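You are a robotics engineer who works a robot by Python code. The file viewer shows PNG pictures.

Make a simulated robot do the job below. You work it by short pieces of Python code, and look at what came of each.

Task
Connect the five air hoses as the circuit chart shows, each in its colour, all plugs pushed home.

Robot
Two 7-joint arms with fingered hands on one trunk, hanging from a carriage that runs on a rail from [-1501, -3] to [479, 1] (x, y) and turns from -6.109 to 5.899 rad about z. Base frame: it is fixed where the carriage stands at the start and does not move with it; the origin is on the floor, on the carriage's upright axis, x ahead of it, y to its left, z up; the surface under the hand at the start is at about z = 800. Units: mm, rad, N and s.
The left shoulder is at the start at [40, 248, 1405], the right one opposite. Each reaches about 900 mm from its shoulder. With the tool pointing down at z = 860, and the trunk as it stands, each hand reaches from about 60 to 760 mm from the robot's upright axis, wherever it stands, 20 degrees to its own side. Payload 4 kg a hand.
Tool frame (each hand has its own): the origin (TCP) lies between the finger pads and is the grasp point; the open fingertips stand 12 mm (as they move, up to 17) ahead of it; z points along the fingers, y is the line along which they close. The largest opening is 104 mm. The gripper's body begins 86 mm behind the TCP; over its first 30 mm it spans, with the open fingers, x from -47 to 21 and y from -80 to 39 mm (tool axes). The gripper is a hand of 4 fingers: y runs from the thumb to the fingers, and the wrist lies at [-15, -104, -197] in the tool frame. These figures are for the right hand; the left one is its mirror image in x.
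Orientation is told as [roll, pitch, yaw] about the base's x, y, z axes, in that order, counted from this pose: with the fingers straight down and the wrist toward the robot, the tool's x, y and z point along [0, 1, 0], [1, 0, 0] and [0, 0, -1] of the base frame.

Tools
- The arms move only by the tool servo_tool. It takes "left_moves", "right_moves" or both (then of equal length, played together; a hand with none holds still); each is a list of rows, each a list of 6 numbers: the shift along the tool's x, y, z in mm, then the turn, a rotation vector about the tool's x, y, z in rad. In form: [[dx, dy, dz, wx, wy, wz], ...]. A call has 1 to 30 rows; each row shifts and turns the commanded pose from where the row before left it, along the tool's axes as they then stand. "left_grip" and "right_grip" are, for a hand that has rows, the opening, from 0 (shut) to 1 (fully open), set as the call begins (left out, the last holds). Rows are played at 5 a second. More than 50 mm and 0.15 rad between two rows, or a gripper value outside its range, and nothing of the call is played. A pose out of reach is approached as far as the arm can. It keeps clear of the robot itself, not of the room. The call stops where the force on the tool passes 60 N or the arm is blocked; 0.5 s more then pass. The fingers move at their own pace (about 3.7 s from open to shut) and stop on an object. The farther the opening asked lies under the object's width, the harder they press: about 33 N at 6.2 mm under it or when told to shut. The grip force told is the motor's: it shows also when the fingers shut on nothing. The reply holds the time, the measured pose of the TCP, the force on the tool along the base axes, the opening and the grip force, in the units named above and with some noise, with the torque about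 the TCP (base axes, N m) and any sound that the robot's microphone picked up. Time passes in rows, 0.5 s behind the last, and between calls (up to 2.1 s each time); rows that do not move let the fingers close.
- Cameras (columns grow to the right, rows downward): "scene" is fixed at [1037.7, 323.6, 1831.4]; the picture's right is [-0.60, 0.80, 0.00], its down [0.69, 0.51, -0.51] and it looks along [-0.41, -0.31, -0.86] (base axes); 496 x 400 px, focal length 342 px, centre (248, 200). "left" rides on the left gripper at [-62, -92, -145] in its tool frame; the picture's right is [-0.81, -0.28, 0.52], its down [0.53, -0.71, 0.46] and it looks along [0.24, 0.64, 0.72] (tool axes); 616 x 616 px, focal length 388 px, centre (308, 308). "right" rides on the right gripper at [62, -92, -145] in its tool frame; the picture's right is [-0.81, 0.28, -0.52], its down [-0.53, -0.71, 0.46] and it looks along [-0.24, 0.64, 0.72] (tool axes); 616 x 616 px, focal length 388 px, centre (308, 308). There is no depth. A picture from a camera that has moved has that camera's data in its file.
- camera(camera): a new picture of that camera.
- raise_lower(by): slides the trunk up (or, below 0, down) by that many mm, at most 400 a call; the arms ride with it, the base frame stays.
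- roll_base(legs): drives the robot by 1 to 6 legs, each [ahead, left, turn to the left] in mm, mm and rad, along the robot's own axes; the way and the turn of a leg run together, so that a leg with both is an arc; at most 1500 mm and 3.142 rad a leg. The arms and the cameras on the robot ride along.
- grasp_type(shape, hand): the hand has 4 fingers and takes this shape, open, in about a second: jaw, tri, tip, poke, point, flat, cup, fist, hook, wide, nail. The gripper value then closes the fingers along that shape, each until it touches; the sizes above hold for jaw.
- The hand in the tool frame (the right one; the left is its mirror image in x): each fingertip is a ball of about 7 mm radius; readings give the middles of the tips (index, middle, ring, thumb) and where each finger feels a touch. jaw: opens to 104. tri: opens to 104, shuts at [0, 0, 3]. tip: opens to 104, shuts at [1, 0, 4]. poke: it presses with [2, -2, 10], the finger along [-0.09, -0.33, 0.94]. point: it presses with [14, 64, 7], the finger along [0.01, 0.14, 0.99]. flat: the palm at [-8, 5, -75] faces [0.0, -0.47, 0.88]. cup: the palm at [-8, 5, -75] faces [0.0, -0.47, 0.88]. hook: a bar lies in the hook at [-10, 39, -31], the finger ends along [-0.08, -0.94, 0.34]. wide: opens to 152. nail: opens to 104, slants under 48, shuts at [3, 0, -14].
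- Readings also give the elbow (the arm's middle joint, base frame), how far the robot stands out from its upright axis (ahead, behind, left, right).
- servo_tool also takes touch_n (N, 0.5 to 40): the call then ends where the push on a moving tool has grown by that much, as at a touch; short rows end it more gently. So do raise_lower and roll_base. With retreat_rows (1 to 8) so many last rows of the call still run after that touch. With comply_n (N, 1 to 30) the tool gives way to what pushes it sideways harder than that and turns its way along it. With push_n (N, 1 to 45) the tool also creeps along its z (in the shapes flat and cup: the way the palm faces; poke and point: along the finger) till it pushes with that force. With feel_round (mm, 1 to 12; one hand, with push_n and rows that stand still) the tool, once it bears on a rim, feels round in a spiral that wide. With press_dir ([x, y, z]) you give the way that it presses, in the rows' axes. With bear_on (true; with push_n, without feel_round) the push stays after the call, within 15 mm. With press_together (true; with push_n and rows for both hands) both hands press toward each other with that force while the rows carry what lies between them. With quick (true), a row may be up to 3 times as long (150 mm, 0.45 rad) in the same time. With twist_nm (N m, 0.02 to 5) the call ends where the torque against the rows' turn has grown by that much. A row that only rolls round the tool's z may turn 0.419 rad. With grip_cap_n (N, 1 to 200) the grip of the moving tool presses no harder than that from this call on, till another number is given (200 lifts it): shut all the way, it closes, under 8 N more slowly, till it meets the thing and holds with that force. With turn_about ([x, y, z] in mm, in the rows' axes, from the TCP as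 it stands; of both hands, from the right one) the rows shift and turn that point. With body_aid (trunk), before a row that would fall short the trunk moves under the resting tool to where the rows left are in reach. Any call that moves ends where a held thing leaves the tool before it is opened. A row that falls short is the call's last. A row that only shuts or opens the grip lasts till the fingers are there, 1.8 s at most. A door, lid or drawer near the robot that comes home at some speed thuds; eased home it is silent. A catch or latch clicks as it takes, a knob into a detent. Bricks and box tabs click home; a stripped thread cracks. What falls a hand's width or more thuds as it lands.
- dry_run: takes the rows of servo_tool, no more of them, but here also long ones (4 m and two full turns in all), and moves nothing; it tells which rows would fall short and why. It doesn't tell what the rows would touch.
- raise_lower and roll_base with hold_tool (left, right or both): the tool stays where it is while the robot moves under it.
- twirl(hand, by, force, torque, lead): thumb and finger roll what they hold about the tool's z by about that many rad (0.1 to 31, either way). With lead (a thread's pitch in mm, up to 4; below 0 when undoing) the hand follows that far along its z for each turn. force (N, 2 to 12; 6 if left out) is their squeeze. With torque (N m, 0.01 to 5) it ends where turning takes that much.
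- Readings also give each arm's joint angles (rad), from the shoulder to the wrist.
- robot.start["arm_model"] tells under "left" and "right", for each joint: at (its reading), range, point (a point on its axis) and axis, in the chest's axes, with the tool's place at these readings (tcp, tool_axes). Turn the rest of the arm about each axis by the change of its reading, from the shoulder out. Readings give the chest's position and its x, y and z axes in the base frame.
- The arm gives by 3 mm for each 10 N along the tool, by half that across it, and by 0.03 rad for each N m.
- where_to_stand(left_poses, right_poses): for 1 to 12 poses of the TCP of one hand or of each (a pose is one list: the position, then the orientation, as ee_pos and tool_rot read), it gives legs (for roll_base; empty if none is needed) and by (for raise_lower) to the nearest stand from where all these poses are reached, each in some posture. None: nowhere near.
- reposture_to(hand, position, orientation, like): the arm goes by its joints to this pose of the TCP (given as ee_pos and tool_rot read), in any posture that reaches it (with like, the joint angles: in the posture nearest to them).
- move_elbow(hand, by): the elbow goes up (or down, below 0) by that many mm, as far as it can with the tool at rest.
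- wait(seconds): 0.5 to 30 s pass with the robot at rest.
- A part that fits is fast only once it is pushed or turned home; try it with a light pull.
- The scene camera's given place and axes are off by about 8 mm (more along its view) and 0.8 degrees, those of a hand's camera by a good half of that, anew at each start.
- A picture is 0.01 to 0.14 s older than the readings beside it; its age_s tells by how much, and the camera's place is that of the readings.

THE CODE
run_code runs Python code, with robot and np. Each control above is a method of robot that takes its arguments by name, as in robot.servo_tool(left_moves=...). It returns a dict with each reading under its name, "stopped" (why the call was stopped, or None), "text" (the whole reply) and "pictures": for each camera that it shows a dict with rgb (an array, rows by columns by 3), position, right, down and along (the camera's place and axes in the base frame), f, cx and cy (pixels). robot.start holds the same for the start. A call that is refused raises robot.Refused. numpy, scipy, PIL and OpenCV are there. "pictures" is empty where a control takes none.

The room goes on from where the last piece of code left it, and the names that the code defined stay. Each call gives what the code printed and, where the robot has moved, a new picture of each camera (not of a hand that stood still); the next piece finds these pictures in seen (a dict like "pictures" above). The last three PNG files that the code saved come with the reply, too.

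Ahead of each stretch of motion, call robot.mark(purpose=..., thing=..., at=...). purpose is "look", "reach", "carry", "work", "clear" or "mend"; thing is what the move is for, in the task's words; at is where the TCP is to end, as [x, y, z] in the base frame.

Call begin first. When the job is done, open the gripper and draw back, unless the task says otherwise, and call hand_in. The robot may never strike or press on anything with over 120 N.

Request:
begin()

```text
The code runs in /workdir/runs/start0.
t: 0.0
left_ee_pos: [564.2, 180.3, 1124.6]
left_tool_rot: [-0.001, -0.002, -0.001]
left_contact_force: [-0.2, -0.3, 1.1]
left_wrist_torque: [0.01, 0.06, 0.0]
left_opening: 103.6
left_grasp_force: 0.1
left_shape: jaw
left_fingertips: [[-5.6, 57.9, 3.8], [11.0, 58.7, 4.1], [27.9, 60.4, 0.3], [0.7, -58.4, 1.7]]
left_joint angles: [0.408, 0.251, -0.307, 1.95, 0.161, -1.642, 0.374]
left_elbow: [192.5, 322.3, 1126.1]
right_ee_pos: [492.3, -165.8, 1169.8]
right_tool_rot: [0.0, -0.001, 0.0]
right_contact_force: [0.5, 0.4, 0.1]
right_wrist_torque: [-0.05, 0.0, 0.0]
right_opening: 103.7
right_grasp_force: 0.0
right_shape: jaw
right_fingertips: [[5.8, 57.5, 3.6], [-10.8, 59.3, 3.8], [-27.9, 58.8, 0.0], [-0.4, -59.2, 1.9]]
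right_joint angles: [0.374, 0.293, -0.346, 2.222, 0.18, -1.857, 0.468]
right_elbow: [178.4, -329.7, 1124.0]
trunk travel left (down, up): [-527.0, 236.0]
robot x, y, heading: [0.3, 3.4, 0.002]
stands out: [640.0, 94.0, 387.0, 402.0]
chest position: [-0.7, -0.5, 1405.6]
chest axes: [[1.0, 0.0, 0.0], [0.0, 1.0, 0.0], [0.0, 0.0, 1.0]]
at 0 s; pictures: scene, right, left
```

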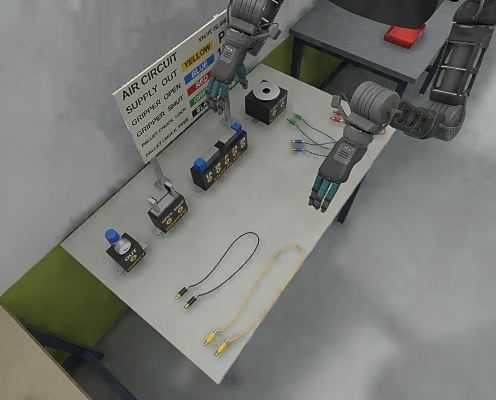

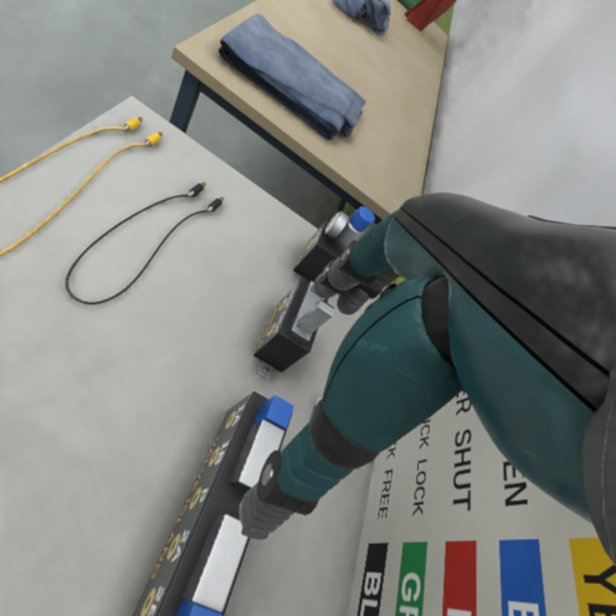

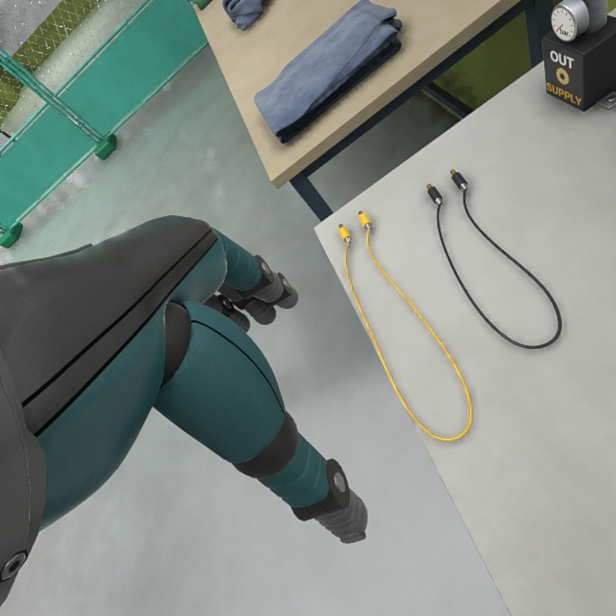

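```python
import numpy as np, json
from PIL import Image
S=robot.start
print(S.keys())
print(json.dumps(S['arm_model'],default=lambda o: np.array(o).tolist()))
for k,p in S['pictures'].items():
    print(k,{a:(b if a!='rgb' else b.shape) for a,b in p.items()})
def up(p,name,box=None,s=3):
    im=Image.fromarray(np.asarray(p['rgb']).astype(np.uint8))
    if box: im=im.crop(box)
    im=im.resize((im.width*s,im.height*s),Image.LANCZOS); im.save(name)
def ray(p,u,v):
    d=np.array(p['along'])+np.array(p['right'])*(u-p['cx'])/p['f']+np.array(p['down'])*(v-p['cy'])/p['f']
    return np.array(p['position'],float),d/np.linalg.norm(d)
def onz(p,u,v,z=800):
    o,d=ray(p,u,v); return o+d*(z-o[2])/d[2]
def proj(p,X):
    d=np.array(X,float)-np.array(p['position']); z=d@np.array(p['along'])
    return np.array([p['cx']+p['f']*(d@np.array(p['right']))/z,p['cy']+p['f']*(d@np.array(p['down']))/z])
np.set_printoptions(precision=3,suppress=True,linewidth=160)
sc=S['pictures']['scene']
up(sc,'a.png',None,3)
for n,uv in dict(c1=(220,383),c2=(61,243),c3=(263,65),c4=(395,131),yp1=(210,339),yp2=(221,348),bp1=(181,293),bp2=(191,302),sup=(132,268),grip=(172,225),valve=(225,172),chuck=(272,118),blue=(297,146),green=(295,120)).items():
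    print(n,onz(sc,*uv))
```

```text
dict_keys(['stopped', 'text', 't', 'left_ee_pos', 'left_tool_rot', 'left_contact_force', 'left_wrist_torque', 'left_opening', 'left_grasp_force', 'left_shape', 'left_fingertips', 'left_joint angles', 'left_elbow', 'right_ee_pos', 'right_tool_rot', 'right_contact_force', 'right_wrist_torque', 'right_opening', 'right_grasp_force', 'right_shape', 'right_fingertips', 'right_joint angles', 'right_elbow', 'trunk travel left (down, up)', 'robot x, y, heading', 'stands out', 'chest position', 'chest axes', 'pictures', 'arm_model'])
{"left": {"at": [0.40893, 0.25098, -0.30665, 1.94883, 0.1604, -1.64288, 0.3728], "range": [[-1.15192, 2.96706], [-0.40143, 2.56563], [-2.56563, 2.56563], [0.03491, 2.51327], [-2.86234, 2.86234], [-2.00713, 2.00713], [-3.00197, 3.00197]], "point": [[40.0, 176.5, 0.0], [40.0, 248.3, 0.0], [77.5, 272.4, -86.5], [192.8, 319.9, -278.8], [292.7, 282.8, -231.4], [459.7, 195.9, -84.0], [492.7, 195.9, -128.0]], "axis": [[0.0, -1.0, 0.0], [0.9175, 0.0, 0.3977], [-0.3852, -0.2484, 0.8888], [-0.1827, -0.9235, -0.3373], [-0.6986, 0.3634, -0.6164], [-0.2909, -0.9313, -0.2193], [-0.6017, -0.0002, 0.7987]], "slides": [false, false, false, false, false, false, false], "tcp": [564.1, 181.0, -281.3], "tool_axes": [[-0.0001, 1.0, 0.0002], [1.0, 0.0001, -0.0001], [-0.0001, 0.0002, -1.0]]}, "right": {"at": [0.37402, 0.29374, -0.34523, 2.2218, 0.17994, -1.85755, 0.46862], "range": [[-1.15192, 2.96706], [-0.40143, 2.56563], [-2.56563, 2.56563], [0.03491, 2.51327], [-2.86234, 2.86234], [-2.00713, 2.00713], [-3.00197, 3.00197]], "point": [[40.0, -176.5, 0.0], [40.0, -248.3, 0.0], [74.0, -276.4, -86.7], [181.5, -332.2, -281.3], [264.8, -284.5, -215.1], [387.5, -181.0, -38.0], [420.6, -181.0, -81.9]], "axis": [[0.0, -1.0, 0.0], [-0.9308, 0.0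, -0.3654], [0.3498, -0.2895, -0.891], [0.2155, -0.9007, 0.3772], [0.5133, 0.4331, 0.7409], [0.3607, -0.8922, 0.2717], [0.6018, 0.0001, -0.7987]], "slides": [false, false, false, false, false, false, false], "tcp": [491.9, -166.0, -235.2], "tool_axes": [[0.0, 1.0, 0.0001], [1.0, 0.0, -0.0001], [-0.0001, 0.0001, -1.0]]}}
scene {'position': array([1037.7,  323.6, 1831.4]), 'right': array([-0.5983,  0.8013,  0.    ]), 'down': array([ 0.6885,  0.5141, -0.5116]), 'along': array([-0.41  , -0.3061, -0.8592]), 'f': 341.8, 'cx': 248.0, 'cy': 200.0, 'age_s': 0.083, 'rgb': (400, 496, 3)}
right {'position': array([ 399.5, -102.9, 1315.8]), 'right': array([ 0.2749, -0.8097,  0.5184]), 'down': array([-0.7137, -0.5332, -0.4543]), 'along': array([ 0.6442, -0.2451, -0.7245]), 'f': 387.9, 'cx': 308.0, 'cy': 308.0, 'age_s': 0.083, 'rgb': (616, 616, 3)}
left {'position': array([ 472.1,  119.1, 1268.7]), 'right': array([-0.2768, -0.8096, -0.5175]), 'down': array([-0.7127,  0.5342, -0.4546]), 'along': array([ 0.6446,  0.243 , -0.7249]), 'f': 387.9, 'cx': 308.0, 'cy': 308.0, 'age_s': 0.106, 'rgb': (616, 616, 3)}
c1 [1044.65   235.769  800.   ]
c2 [1042.11  -435.596  800.   ]
c3 [ -73.837 -420.343  800.   ]
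c4 [-62.442 234.554 800.   ]
yp1 [976.342 143.736 800.   ]
yp2 [976.033 183.508 800.   ]
bp1 [928.829 -10.376 800.   ]
bp2 [930.915  31.764 800.   ]
sup [ 962.598 -187.03   800.   ]
grip [ 777.028 -190.212  800.   ]
valve [ 499.92  -183.884  800.   ]
chuck [ 173.346 -199.018  800.   ]
blue [236.635 -37.413 800.   ]
green [ 126.309 -117.498  800.   ]
at 0 s; pictures: a.png
```

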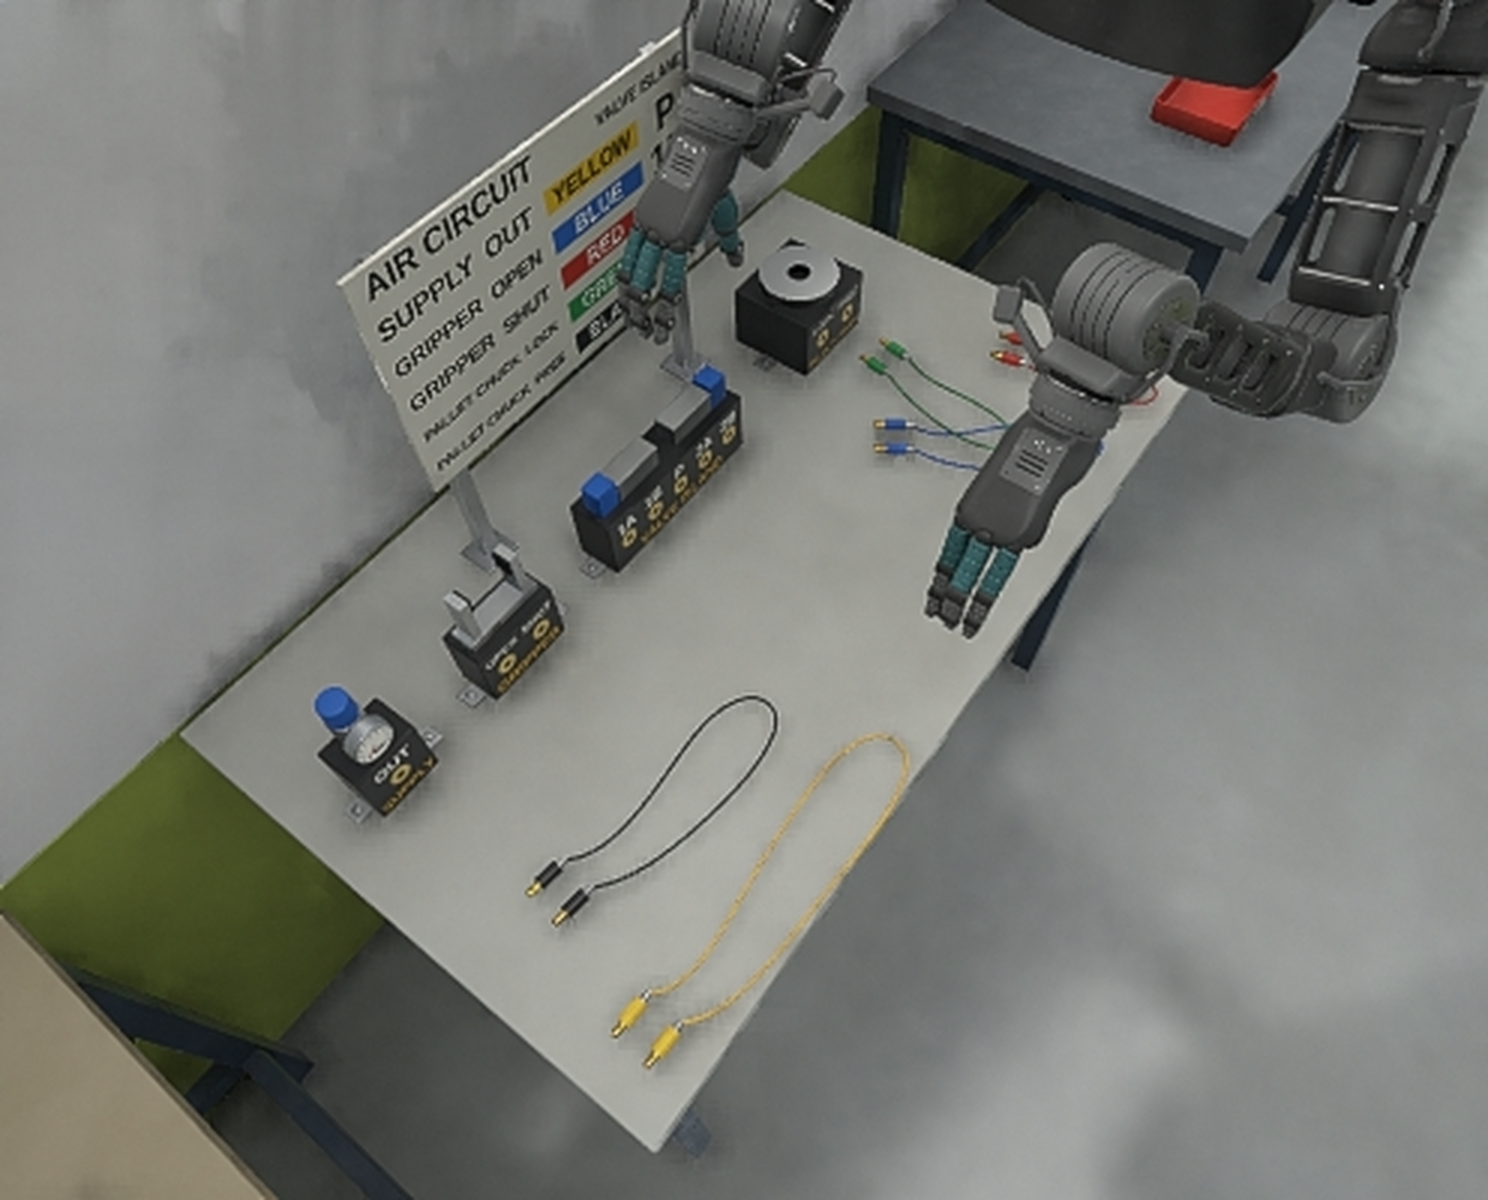

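```python
def snap(cam,n=1):
    ps=[robot.camera(camera=cam) for i in range(n)]
    p=dict(ps[-1]['pictures'][cam])
    p['rgb']=np.mean([q['pictures'][cam]['rgb'].astype(float) for q in ps],0)
    for k in ['position','right','down','along']:
        p[k]=np.mean([q['pictures'][cam][k] for q in ps],0)
    p['reads']=[{k:v for k,v in q.items() if k!='pictures'} for q in ps]
    return p
L0=snap('left',3); R0=snap('right',3); S0=snap('scene',3)
print(L0['reads'][0]['text']); print(L0['reads'][-1]['text']); print(S0['reads'][-1]['text'])
up(L0,'a.png',(320,150,500,270),7)
up(L0,'b.png',(500,0,616,130),8)
up(R0,'c.png',(100,180,420,616),3)
```

```text
taken
taken
taken
at 0 s; pictures: a.png, b.png, c.png
```

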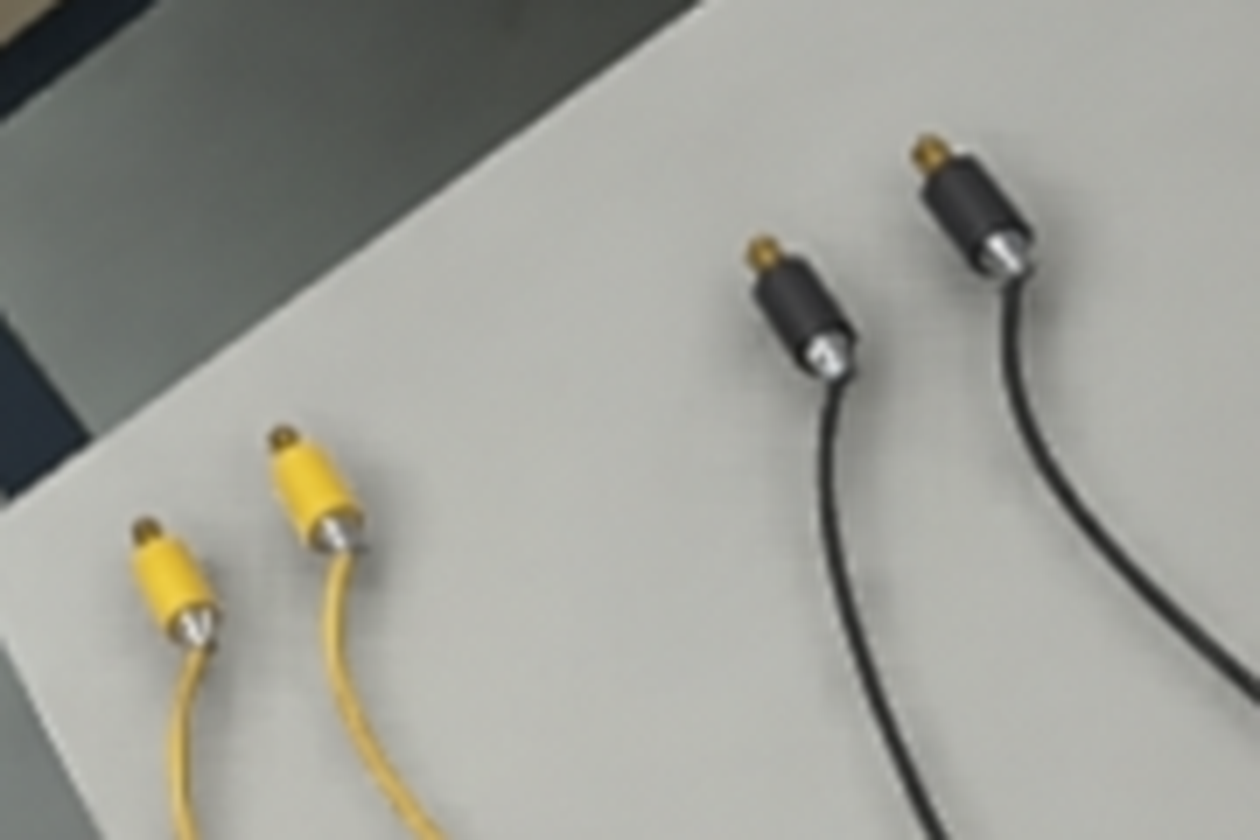

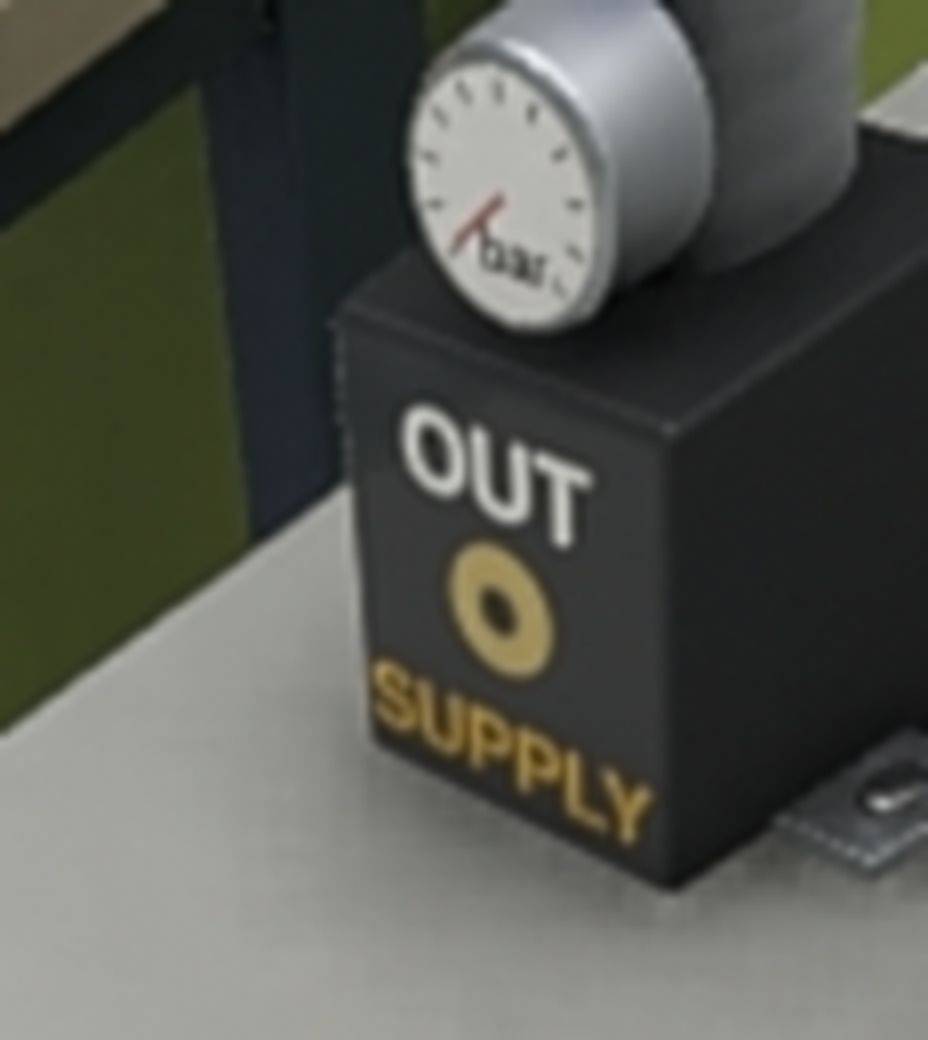

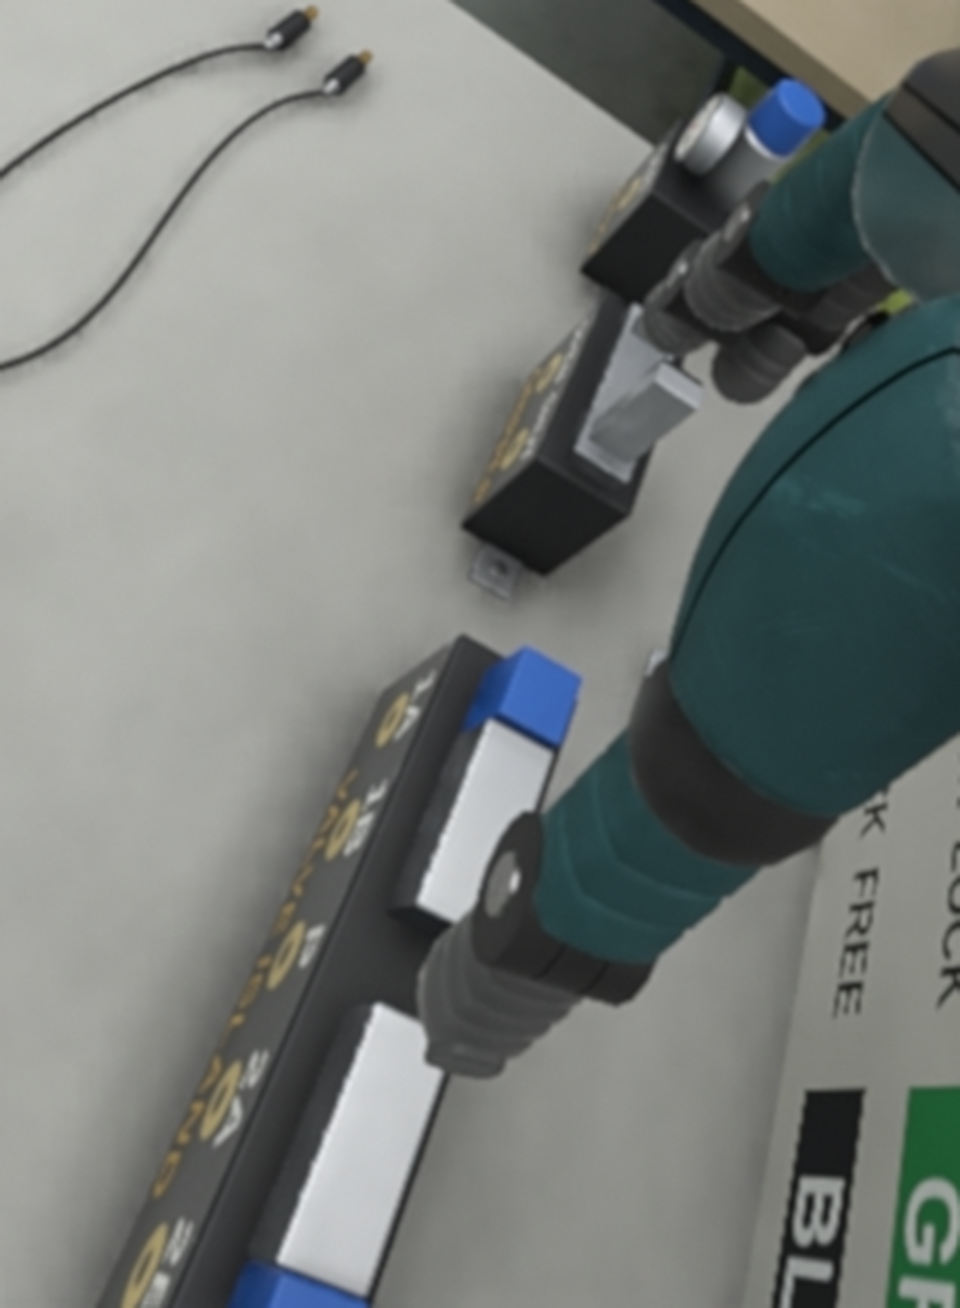

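```python
import cv2
from PIL import ImageDraw
def projN(p,X):
    d=np.asarray(X,float)-np.array(p['position']); z=d@np.array(p['along'])
    return np.stack([p['cx']+p['f']*(d@np.array(p['right']))/z,p['cy']+p['f']*(d@np.array(p['down']))/z],-1),z
def rect(p,O,A,B,ar,br,s,grid=50,name=None,lab=True):
    # plane O + a*A + b*B ; columns a, rows b
    a=np.arange(ar[0],ar[1],np.sign(ar[1]-ar[0])/s); b=np.arange(br[0],br[1],np.sign(br[1]-br[0])/s)
    X=np.array(O,float)+a[None,:,None]*np.array(A,float)+b[:,None,None]*np.array(B,float)
    uv,z=projN(p,X); uv[z<1]=-10
    im=cv2.remap(np.asarray(p['rgb']).astype(np.float32),(uv[...,0]-0.5).astype(np.float32),(uv[...,1]-0.5).astype(np.float32),cv2.INTER_CUBIC)
    I=Image.fromarray(np.clip(im,0,255).astype(np.uint8)); D=ImageDraw.Draw(I,'RGBA')
    if grid:
        for g in np.arange(np.ceil(min(ar)/grid)*grid,max(ar),grid):
            c=abs(g-ar[0])*s; D.line([c,0,c,I.height],fill=(255,0,255,70)); D.text((c+2,2),str(int(g)),fill=(255,0,0,255))
        for g in np.arange(np.ceil(min(br)/grid)*grid,max(br),grid):
            c=abs(g-br[0])*s; D.line([0,c,I.width,c],fill=(255,0,255,70)); D.text((2,c+2),str(int(g)),fill=(255,0,0,255))
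    if name: I.save(name)
    return I
def top(p,xr,yr,s,z=807,grid=50,name=None):
    return rect(p,[0,0,z],[1,0,0],[0,1,0],xr,(yr[1],yr[0]),s,grid,name)
def tri(obs):
    A=np.zeros((3,3));b=np.zeros(3)
    for p,u,v in obs:
        o,d=ray(p,u,v);M=np.eye(3)-np.outer(d,d);A+=M;b+=M@o
    X=np.linalg.solve(A,b)
    return X,[np.round(proj(p,X)-[u,v],1) for p,u,v in obs]
top(S0,(-100,1100),(-480,280),1.2,name='a.png')
top(L0,(500,1100),(-300,280),2,name='b.png')
top(R0,(350,1100),(-400,280),1.7,name='c.png')
print('supply port',tri([(S0,401/3,775/3),(L0,500+499/8,610/8),(R0,100+630/3,180+195/3)]))
print('1A',tri([(S0,629/3,537/3),(R0,100+393/3,180+718/3)]))
print('1B',tri([(S0,655/3,511/3),(R0,100+343/3,180+830/3)]))
print('P',tri([(S0,681/3,485/3),(R0,100+286/3,180+955/3)]))
print('2A',tri([(S0,705/3,460/3),(R0,100+221/3,180+1100/3)]))
print('2B',tri([(S0,729/3,435/3),(R0,100+147/3,180+1265/3)]))
print('open',tri([(S0,507/3,663/3),(R0,100+549/3,180+374/3)]))
print('shut',tri([(S0,541/3,629/3),(R0,100+513/3,180+449/3)]))
print('chart BLACK corner',tri([(S0,581/3,352/3),(R0,100+806/3,180+1091/3)]))
print('chart YELLOW corner',tri([(S0,549/3,213/3),(R0,570,538)]))
print('table corner',tri([(S0,655/3,1149/3),(R0,132,96),(L0,314,227)]))
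print('yellow tip',tri([(S0,649/3,1065/3),(L0,320+146/7,150+530/7)]))
```

```text
supply port (array([ 943.906, -203.732,  844.819]), [array([-5.2, -3.2]), array([0.5, 1.7]), array([-9. , -2.4])])
1A (array([ 581.294, -203.011,  846.246]), [array([-4.3, -2.2]), array([-13.5,  -1.1])])
1B (array([ 533.372, -203.724,  843.436]), [array([-4.3, -2. ]), array([-14.6,  -0.7])])
P (array([ 485.284, -203.204,  843.275]), [array([-4.3, -1.9]), array([-16.1,  -0.2])])
2A (array([ 437.336, -203.961,  841.457]), [array([-4.3, -1.7]), array([-17.4,   0.7])])
2B (array([ 389.923, -203.549,  842.713]), [array([-4.3, -1.6]), array([-19.7,   2.1])])
open (array([ 785.432, -204.009,  844.77 ]), [array([-4.5, -2.6]), array([-10.5,  -1.4])])
shut (array([ 732.098, -203.153,  844.231]), [array([-4.4, -2.5]), array([-11. ,  -1.4])])
chart BLACK corner (array([ 485.38, -327.48,  995.96]), [array([-2.8, -3.3]), array([-15.7,  -4.6])])
chart YELLOW corner (array([ 485.144, -326.461, 1177.765]), [array([-0.9, -2.7]), array([-16.3,  -6.9])])
table corner (array([1055.792,  212.602,  795.444]), [array([-7.5, -2. ]), array([-9.1, -2.9]), array([-2. ,  2.1])])
yellow tip (array([1000.108,  173.031,  805.574]), [array([-3.9, -2.2]), array([-4.8,  5.2])])
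at 0 s; pictures: a.png, b.png, c.png
```

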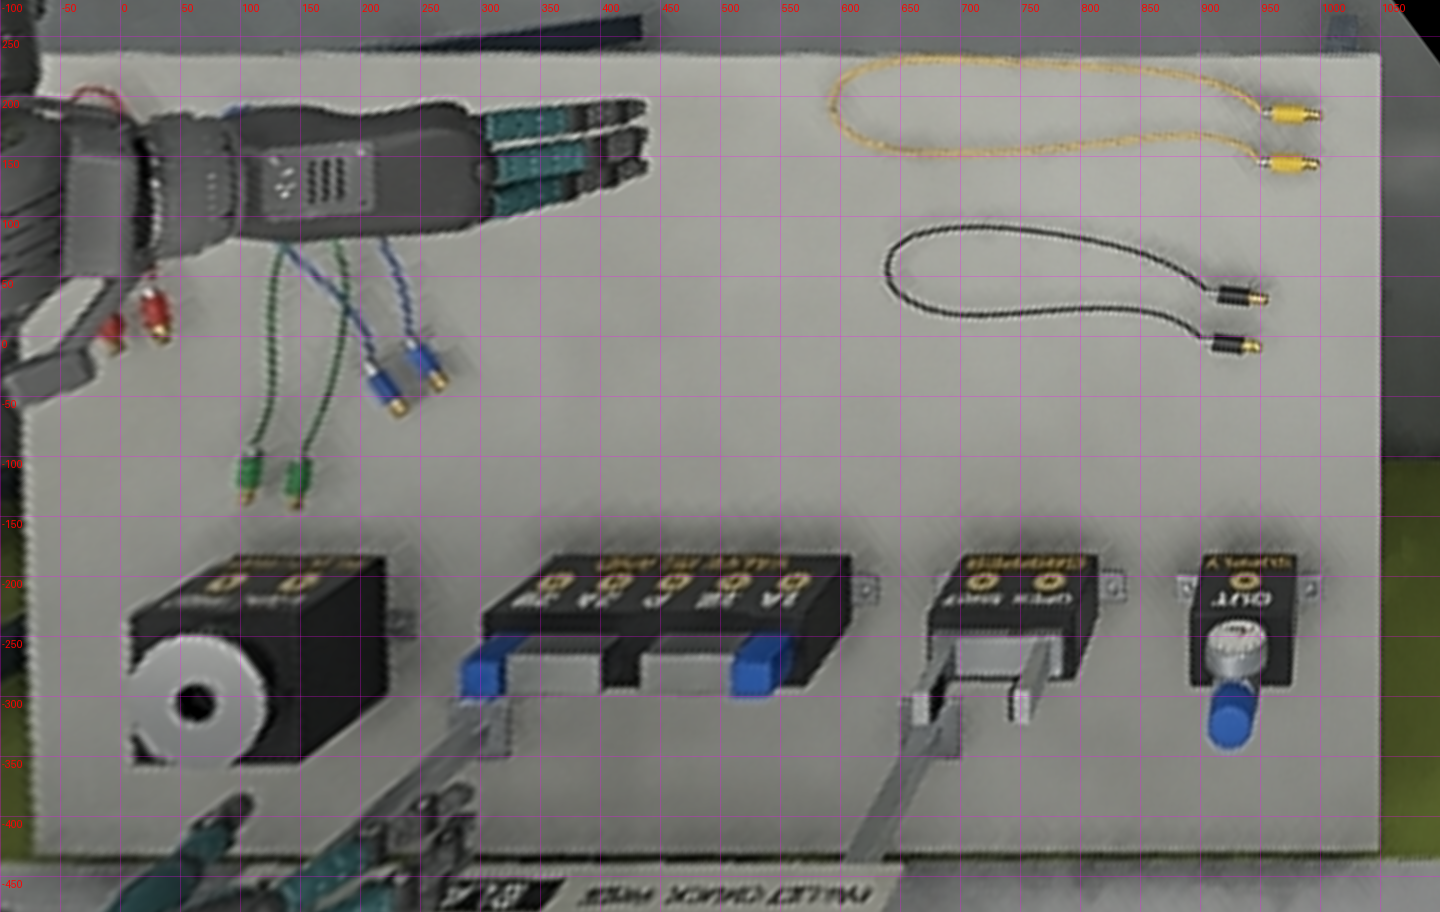

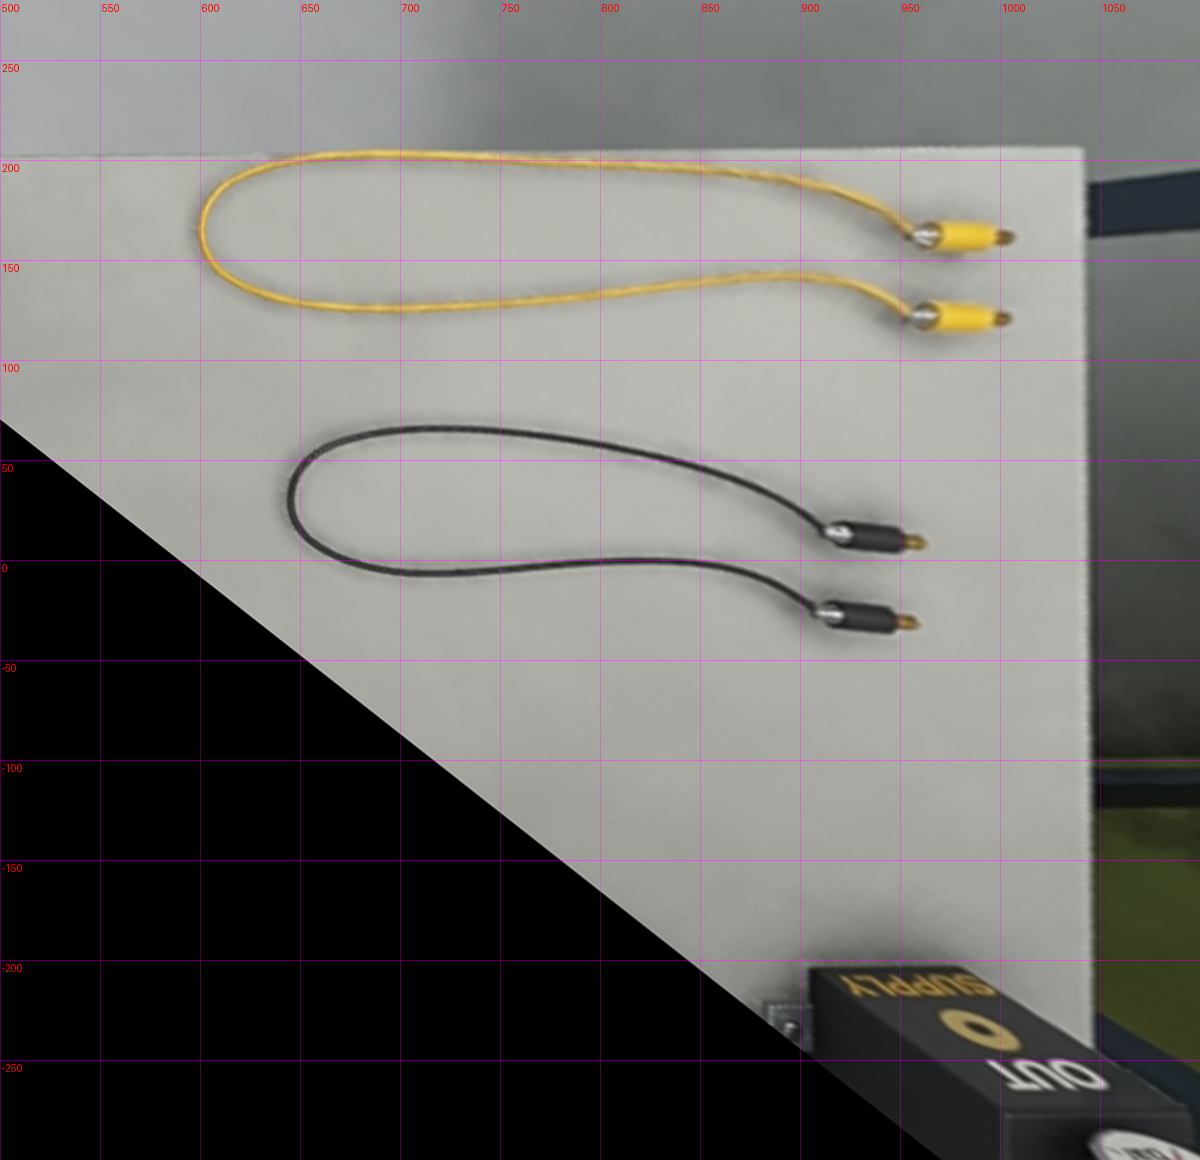

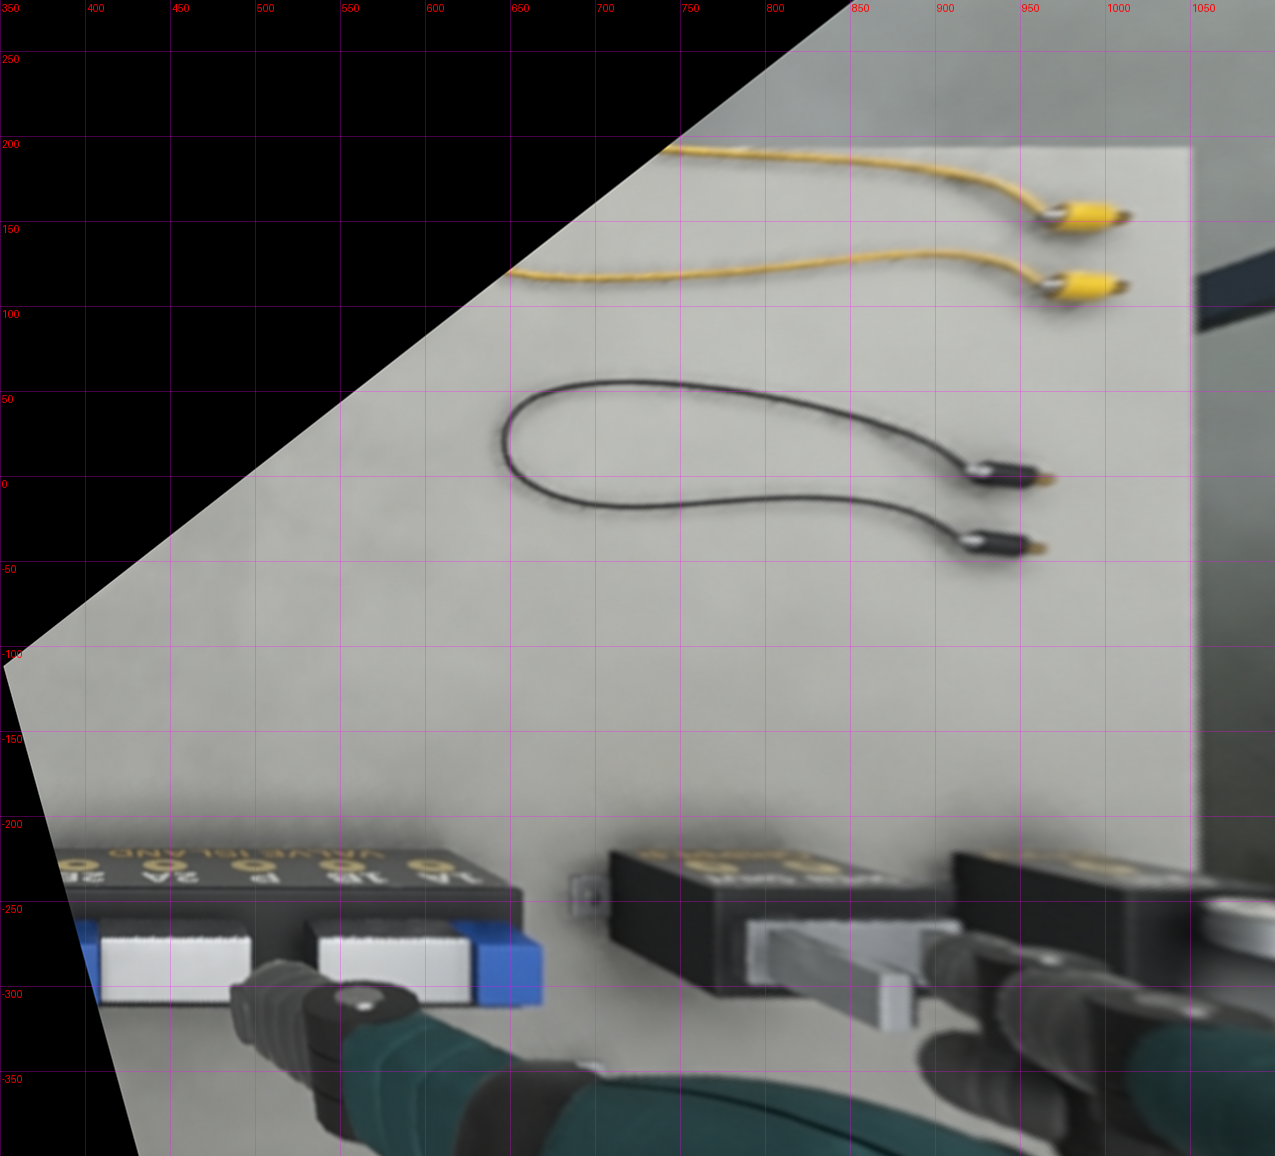

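```python
from scipy.spatial.transform import Rotation as Rot
from scipy.optimize import least_squares
def ony(p,u,v,y):
    o,d=ray(p,u,v); return o+d*(y-o[1])/d[1]
for n,uv in dict(tl=(338/3,281/3),bl=(437/3,488/3),top2=(680/3,30/3),post1=(490/3,552/3),post2=(688/3,370/3),clip=(648/3,45/3)).items():
    print(n,ony(S0,*uv,-310))
for uv in [(400,27),(420,27),(370,20),(335,3),(440,3)]:
    print(uv,[onz(S0,*uv,z) for z in (1200,1250,1300)])
for i in range(4):
    q=robot.camera(camera='left'); p=q['pictures']['left']; print(list(q.keys()),p['position'],p['along'],p['age_s'])
AM=S['arm_model']
def fk(side,q,allp=False):
    m=AM[side]; R=np.eye(3); t=np.zeros(3); pts=[]; axs=[]
    for i in range(7):
        a=np.array(m['axis'][i]); a=a/np.linalg.norm(a); P=np.array(m['point'][i])
        pts.append(R@P+t); axs.append(R@a)
        Ri=cv2.Rodrigues(a*(q[i]-m['at'][i]))[0]
        t=t+R@(P-Ri@P); R=R@Ri
    pos=R@np.array(m['tcp'])+t; Rt=R@np.array(m['tool_axes']).T
    return (pos,Rt,np.array(pts),np.array(axs)) if allp else (pos,Rt)
print(fk('left',[0]*7,True))
print(fk('right',[0]*7,True))
rect(S0,[0,-310,0],[1,0,0],[0,0,1],(850,150),(1400,780),2,50,'a.png')
up(L0,'b.png',(180,200,400,560),4)
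up(S0,'c.png',(280,80,400,220),9)
```

```text
tl [ 724.422 -310.    1265.149]
bl [ 715.645 -310.     986.135]
top2 [ 292.076 -310.    1264.013]
post1 [ 685.306 -310.     830.338]
post2 [ 313.41  -310.     817.414]
clip [ 339.468 -310.    1271.868]
(400, 27) [array([ -40.004,  102.739, 1200.   ]), array([  45.339,  120.229, 1250.   ]), array([ 130.681,  137.719, 1300.   ])]
(420, 27) [array([ -76.829,  152.059, 1200.   ]), array([  11.43 ,  165.643, 1250.   ]), array([  99.688,  179.227, 1300.   ])]
(370, 20) [array([ -18.025,   12.25 , 1200.   ]), array([  65.576,   36.906, 1250.   ]), array([ 149.178,   61.561, 1300.   ])]
(335, 3) [array([ -35.394, -122.2  , 1200.   ]), array([  49.583,  -86.898, 1250.   ]), array([ 134.561,  -51.595, 1300.   ])]
(440, 3) [array([-241.033,  153.211, 1200.   ]), array([-139.771,  166.704, 1250.   ]), array([ -38.509,  180.197, 1300.   ])]
['stopped', 'text', 'taken', 'pictures'] [ 472.1  119.1 1268.7] [ 0.645  0.243 -0.725] 0.106
['stopped', 'text', 'taken', 'pictures'] [ 472.1  119.1 1268.7] [ 0.645  0.243 -0.725] 0.106
['stopped', 'text', 'taken', 'pictures'] [ 472.1  119.1 1268.7] [ 0.645  0.243 -0.725] 0.106
['stopped', 'text', 'taken', 'pictures'] [ 472.1  119.1 1268.7] [ 0.645  0.243 -0.725] 0.106
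(array([   4.613,  233.313, -896.415]), array([[-0.   ,  0.799, -0.602],
       [ 1.   ,  0.   , -0.   ],
       [ 0.   , -0.602, -0.799]]), array([[  40.   ,  176.5  ,    0.   ],
       [  40.   ,  248.3  ,    0.   ],
       [  40.013,  248.23 ,  -97.31 ],
       [  70.754,  248.316, -324.433],
       [  39.926,  248.298, -436.918],
       [  39.948,  248.283, -676.015],
       [  39.838,  248.236, -731.015]]), array([[ 0., -1.,  0.],
       [ 1.,  0.,  0.],
       [-0., -0.,  1.],
       [ 0., -1., -0.],
       [ 0., -0.,  1.],
       [ 0., -1., -0.],
       [ 0., -0.,  1.]]))
(array([   4.705, -233.178, -896.227]), array([[-0.   ,  0.799, -0.602],
       [ 1.   ,  0.   ,  0.   ],
       [ 0.   , -0.602, -0.799]]), array([[  40.   , -176.5  ,    0.   ],
       [  40.   , -248.3  ,    0.   ],
       [  39.973, -248.233,  -97.275],
       [  70.754, -248.233, -324.413],
       [  39.967, -248.182, -436.88 ],
       [  39.98 , -248.181, -675.903],
       [  39.998, -248.185, -730.883]]), array([[ 0., -1.,  0.],
       [-1.,  0., -0.],
       [ 0.,  0., -1.],
       [ 0., -1., -0.],
       [ 0.,  0., -1.],
       [ 0., -1., -0.],
       [ 0.,  0., -1.]]))
at 0 s; pictures: a.png, b.png, c.png
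```

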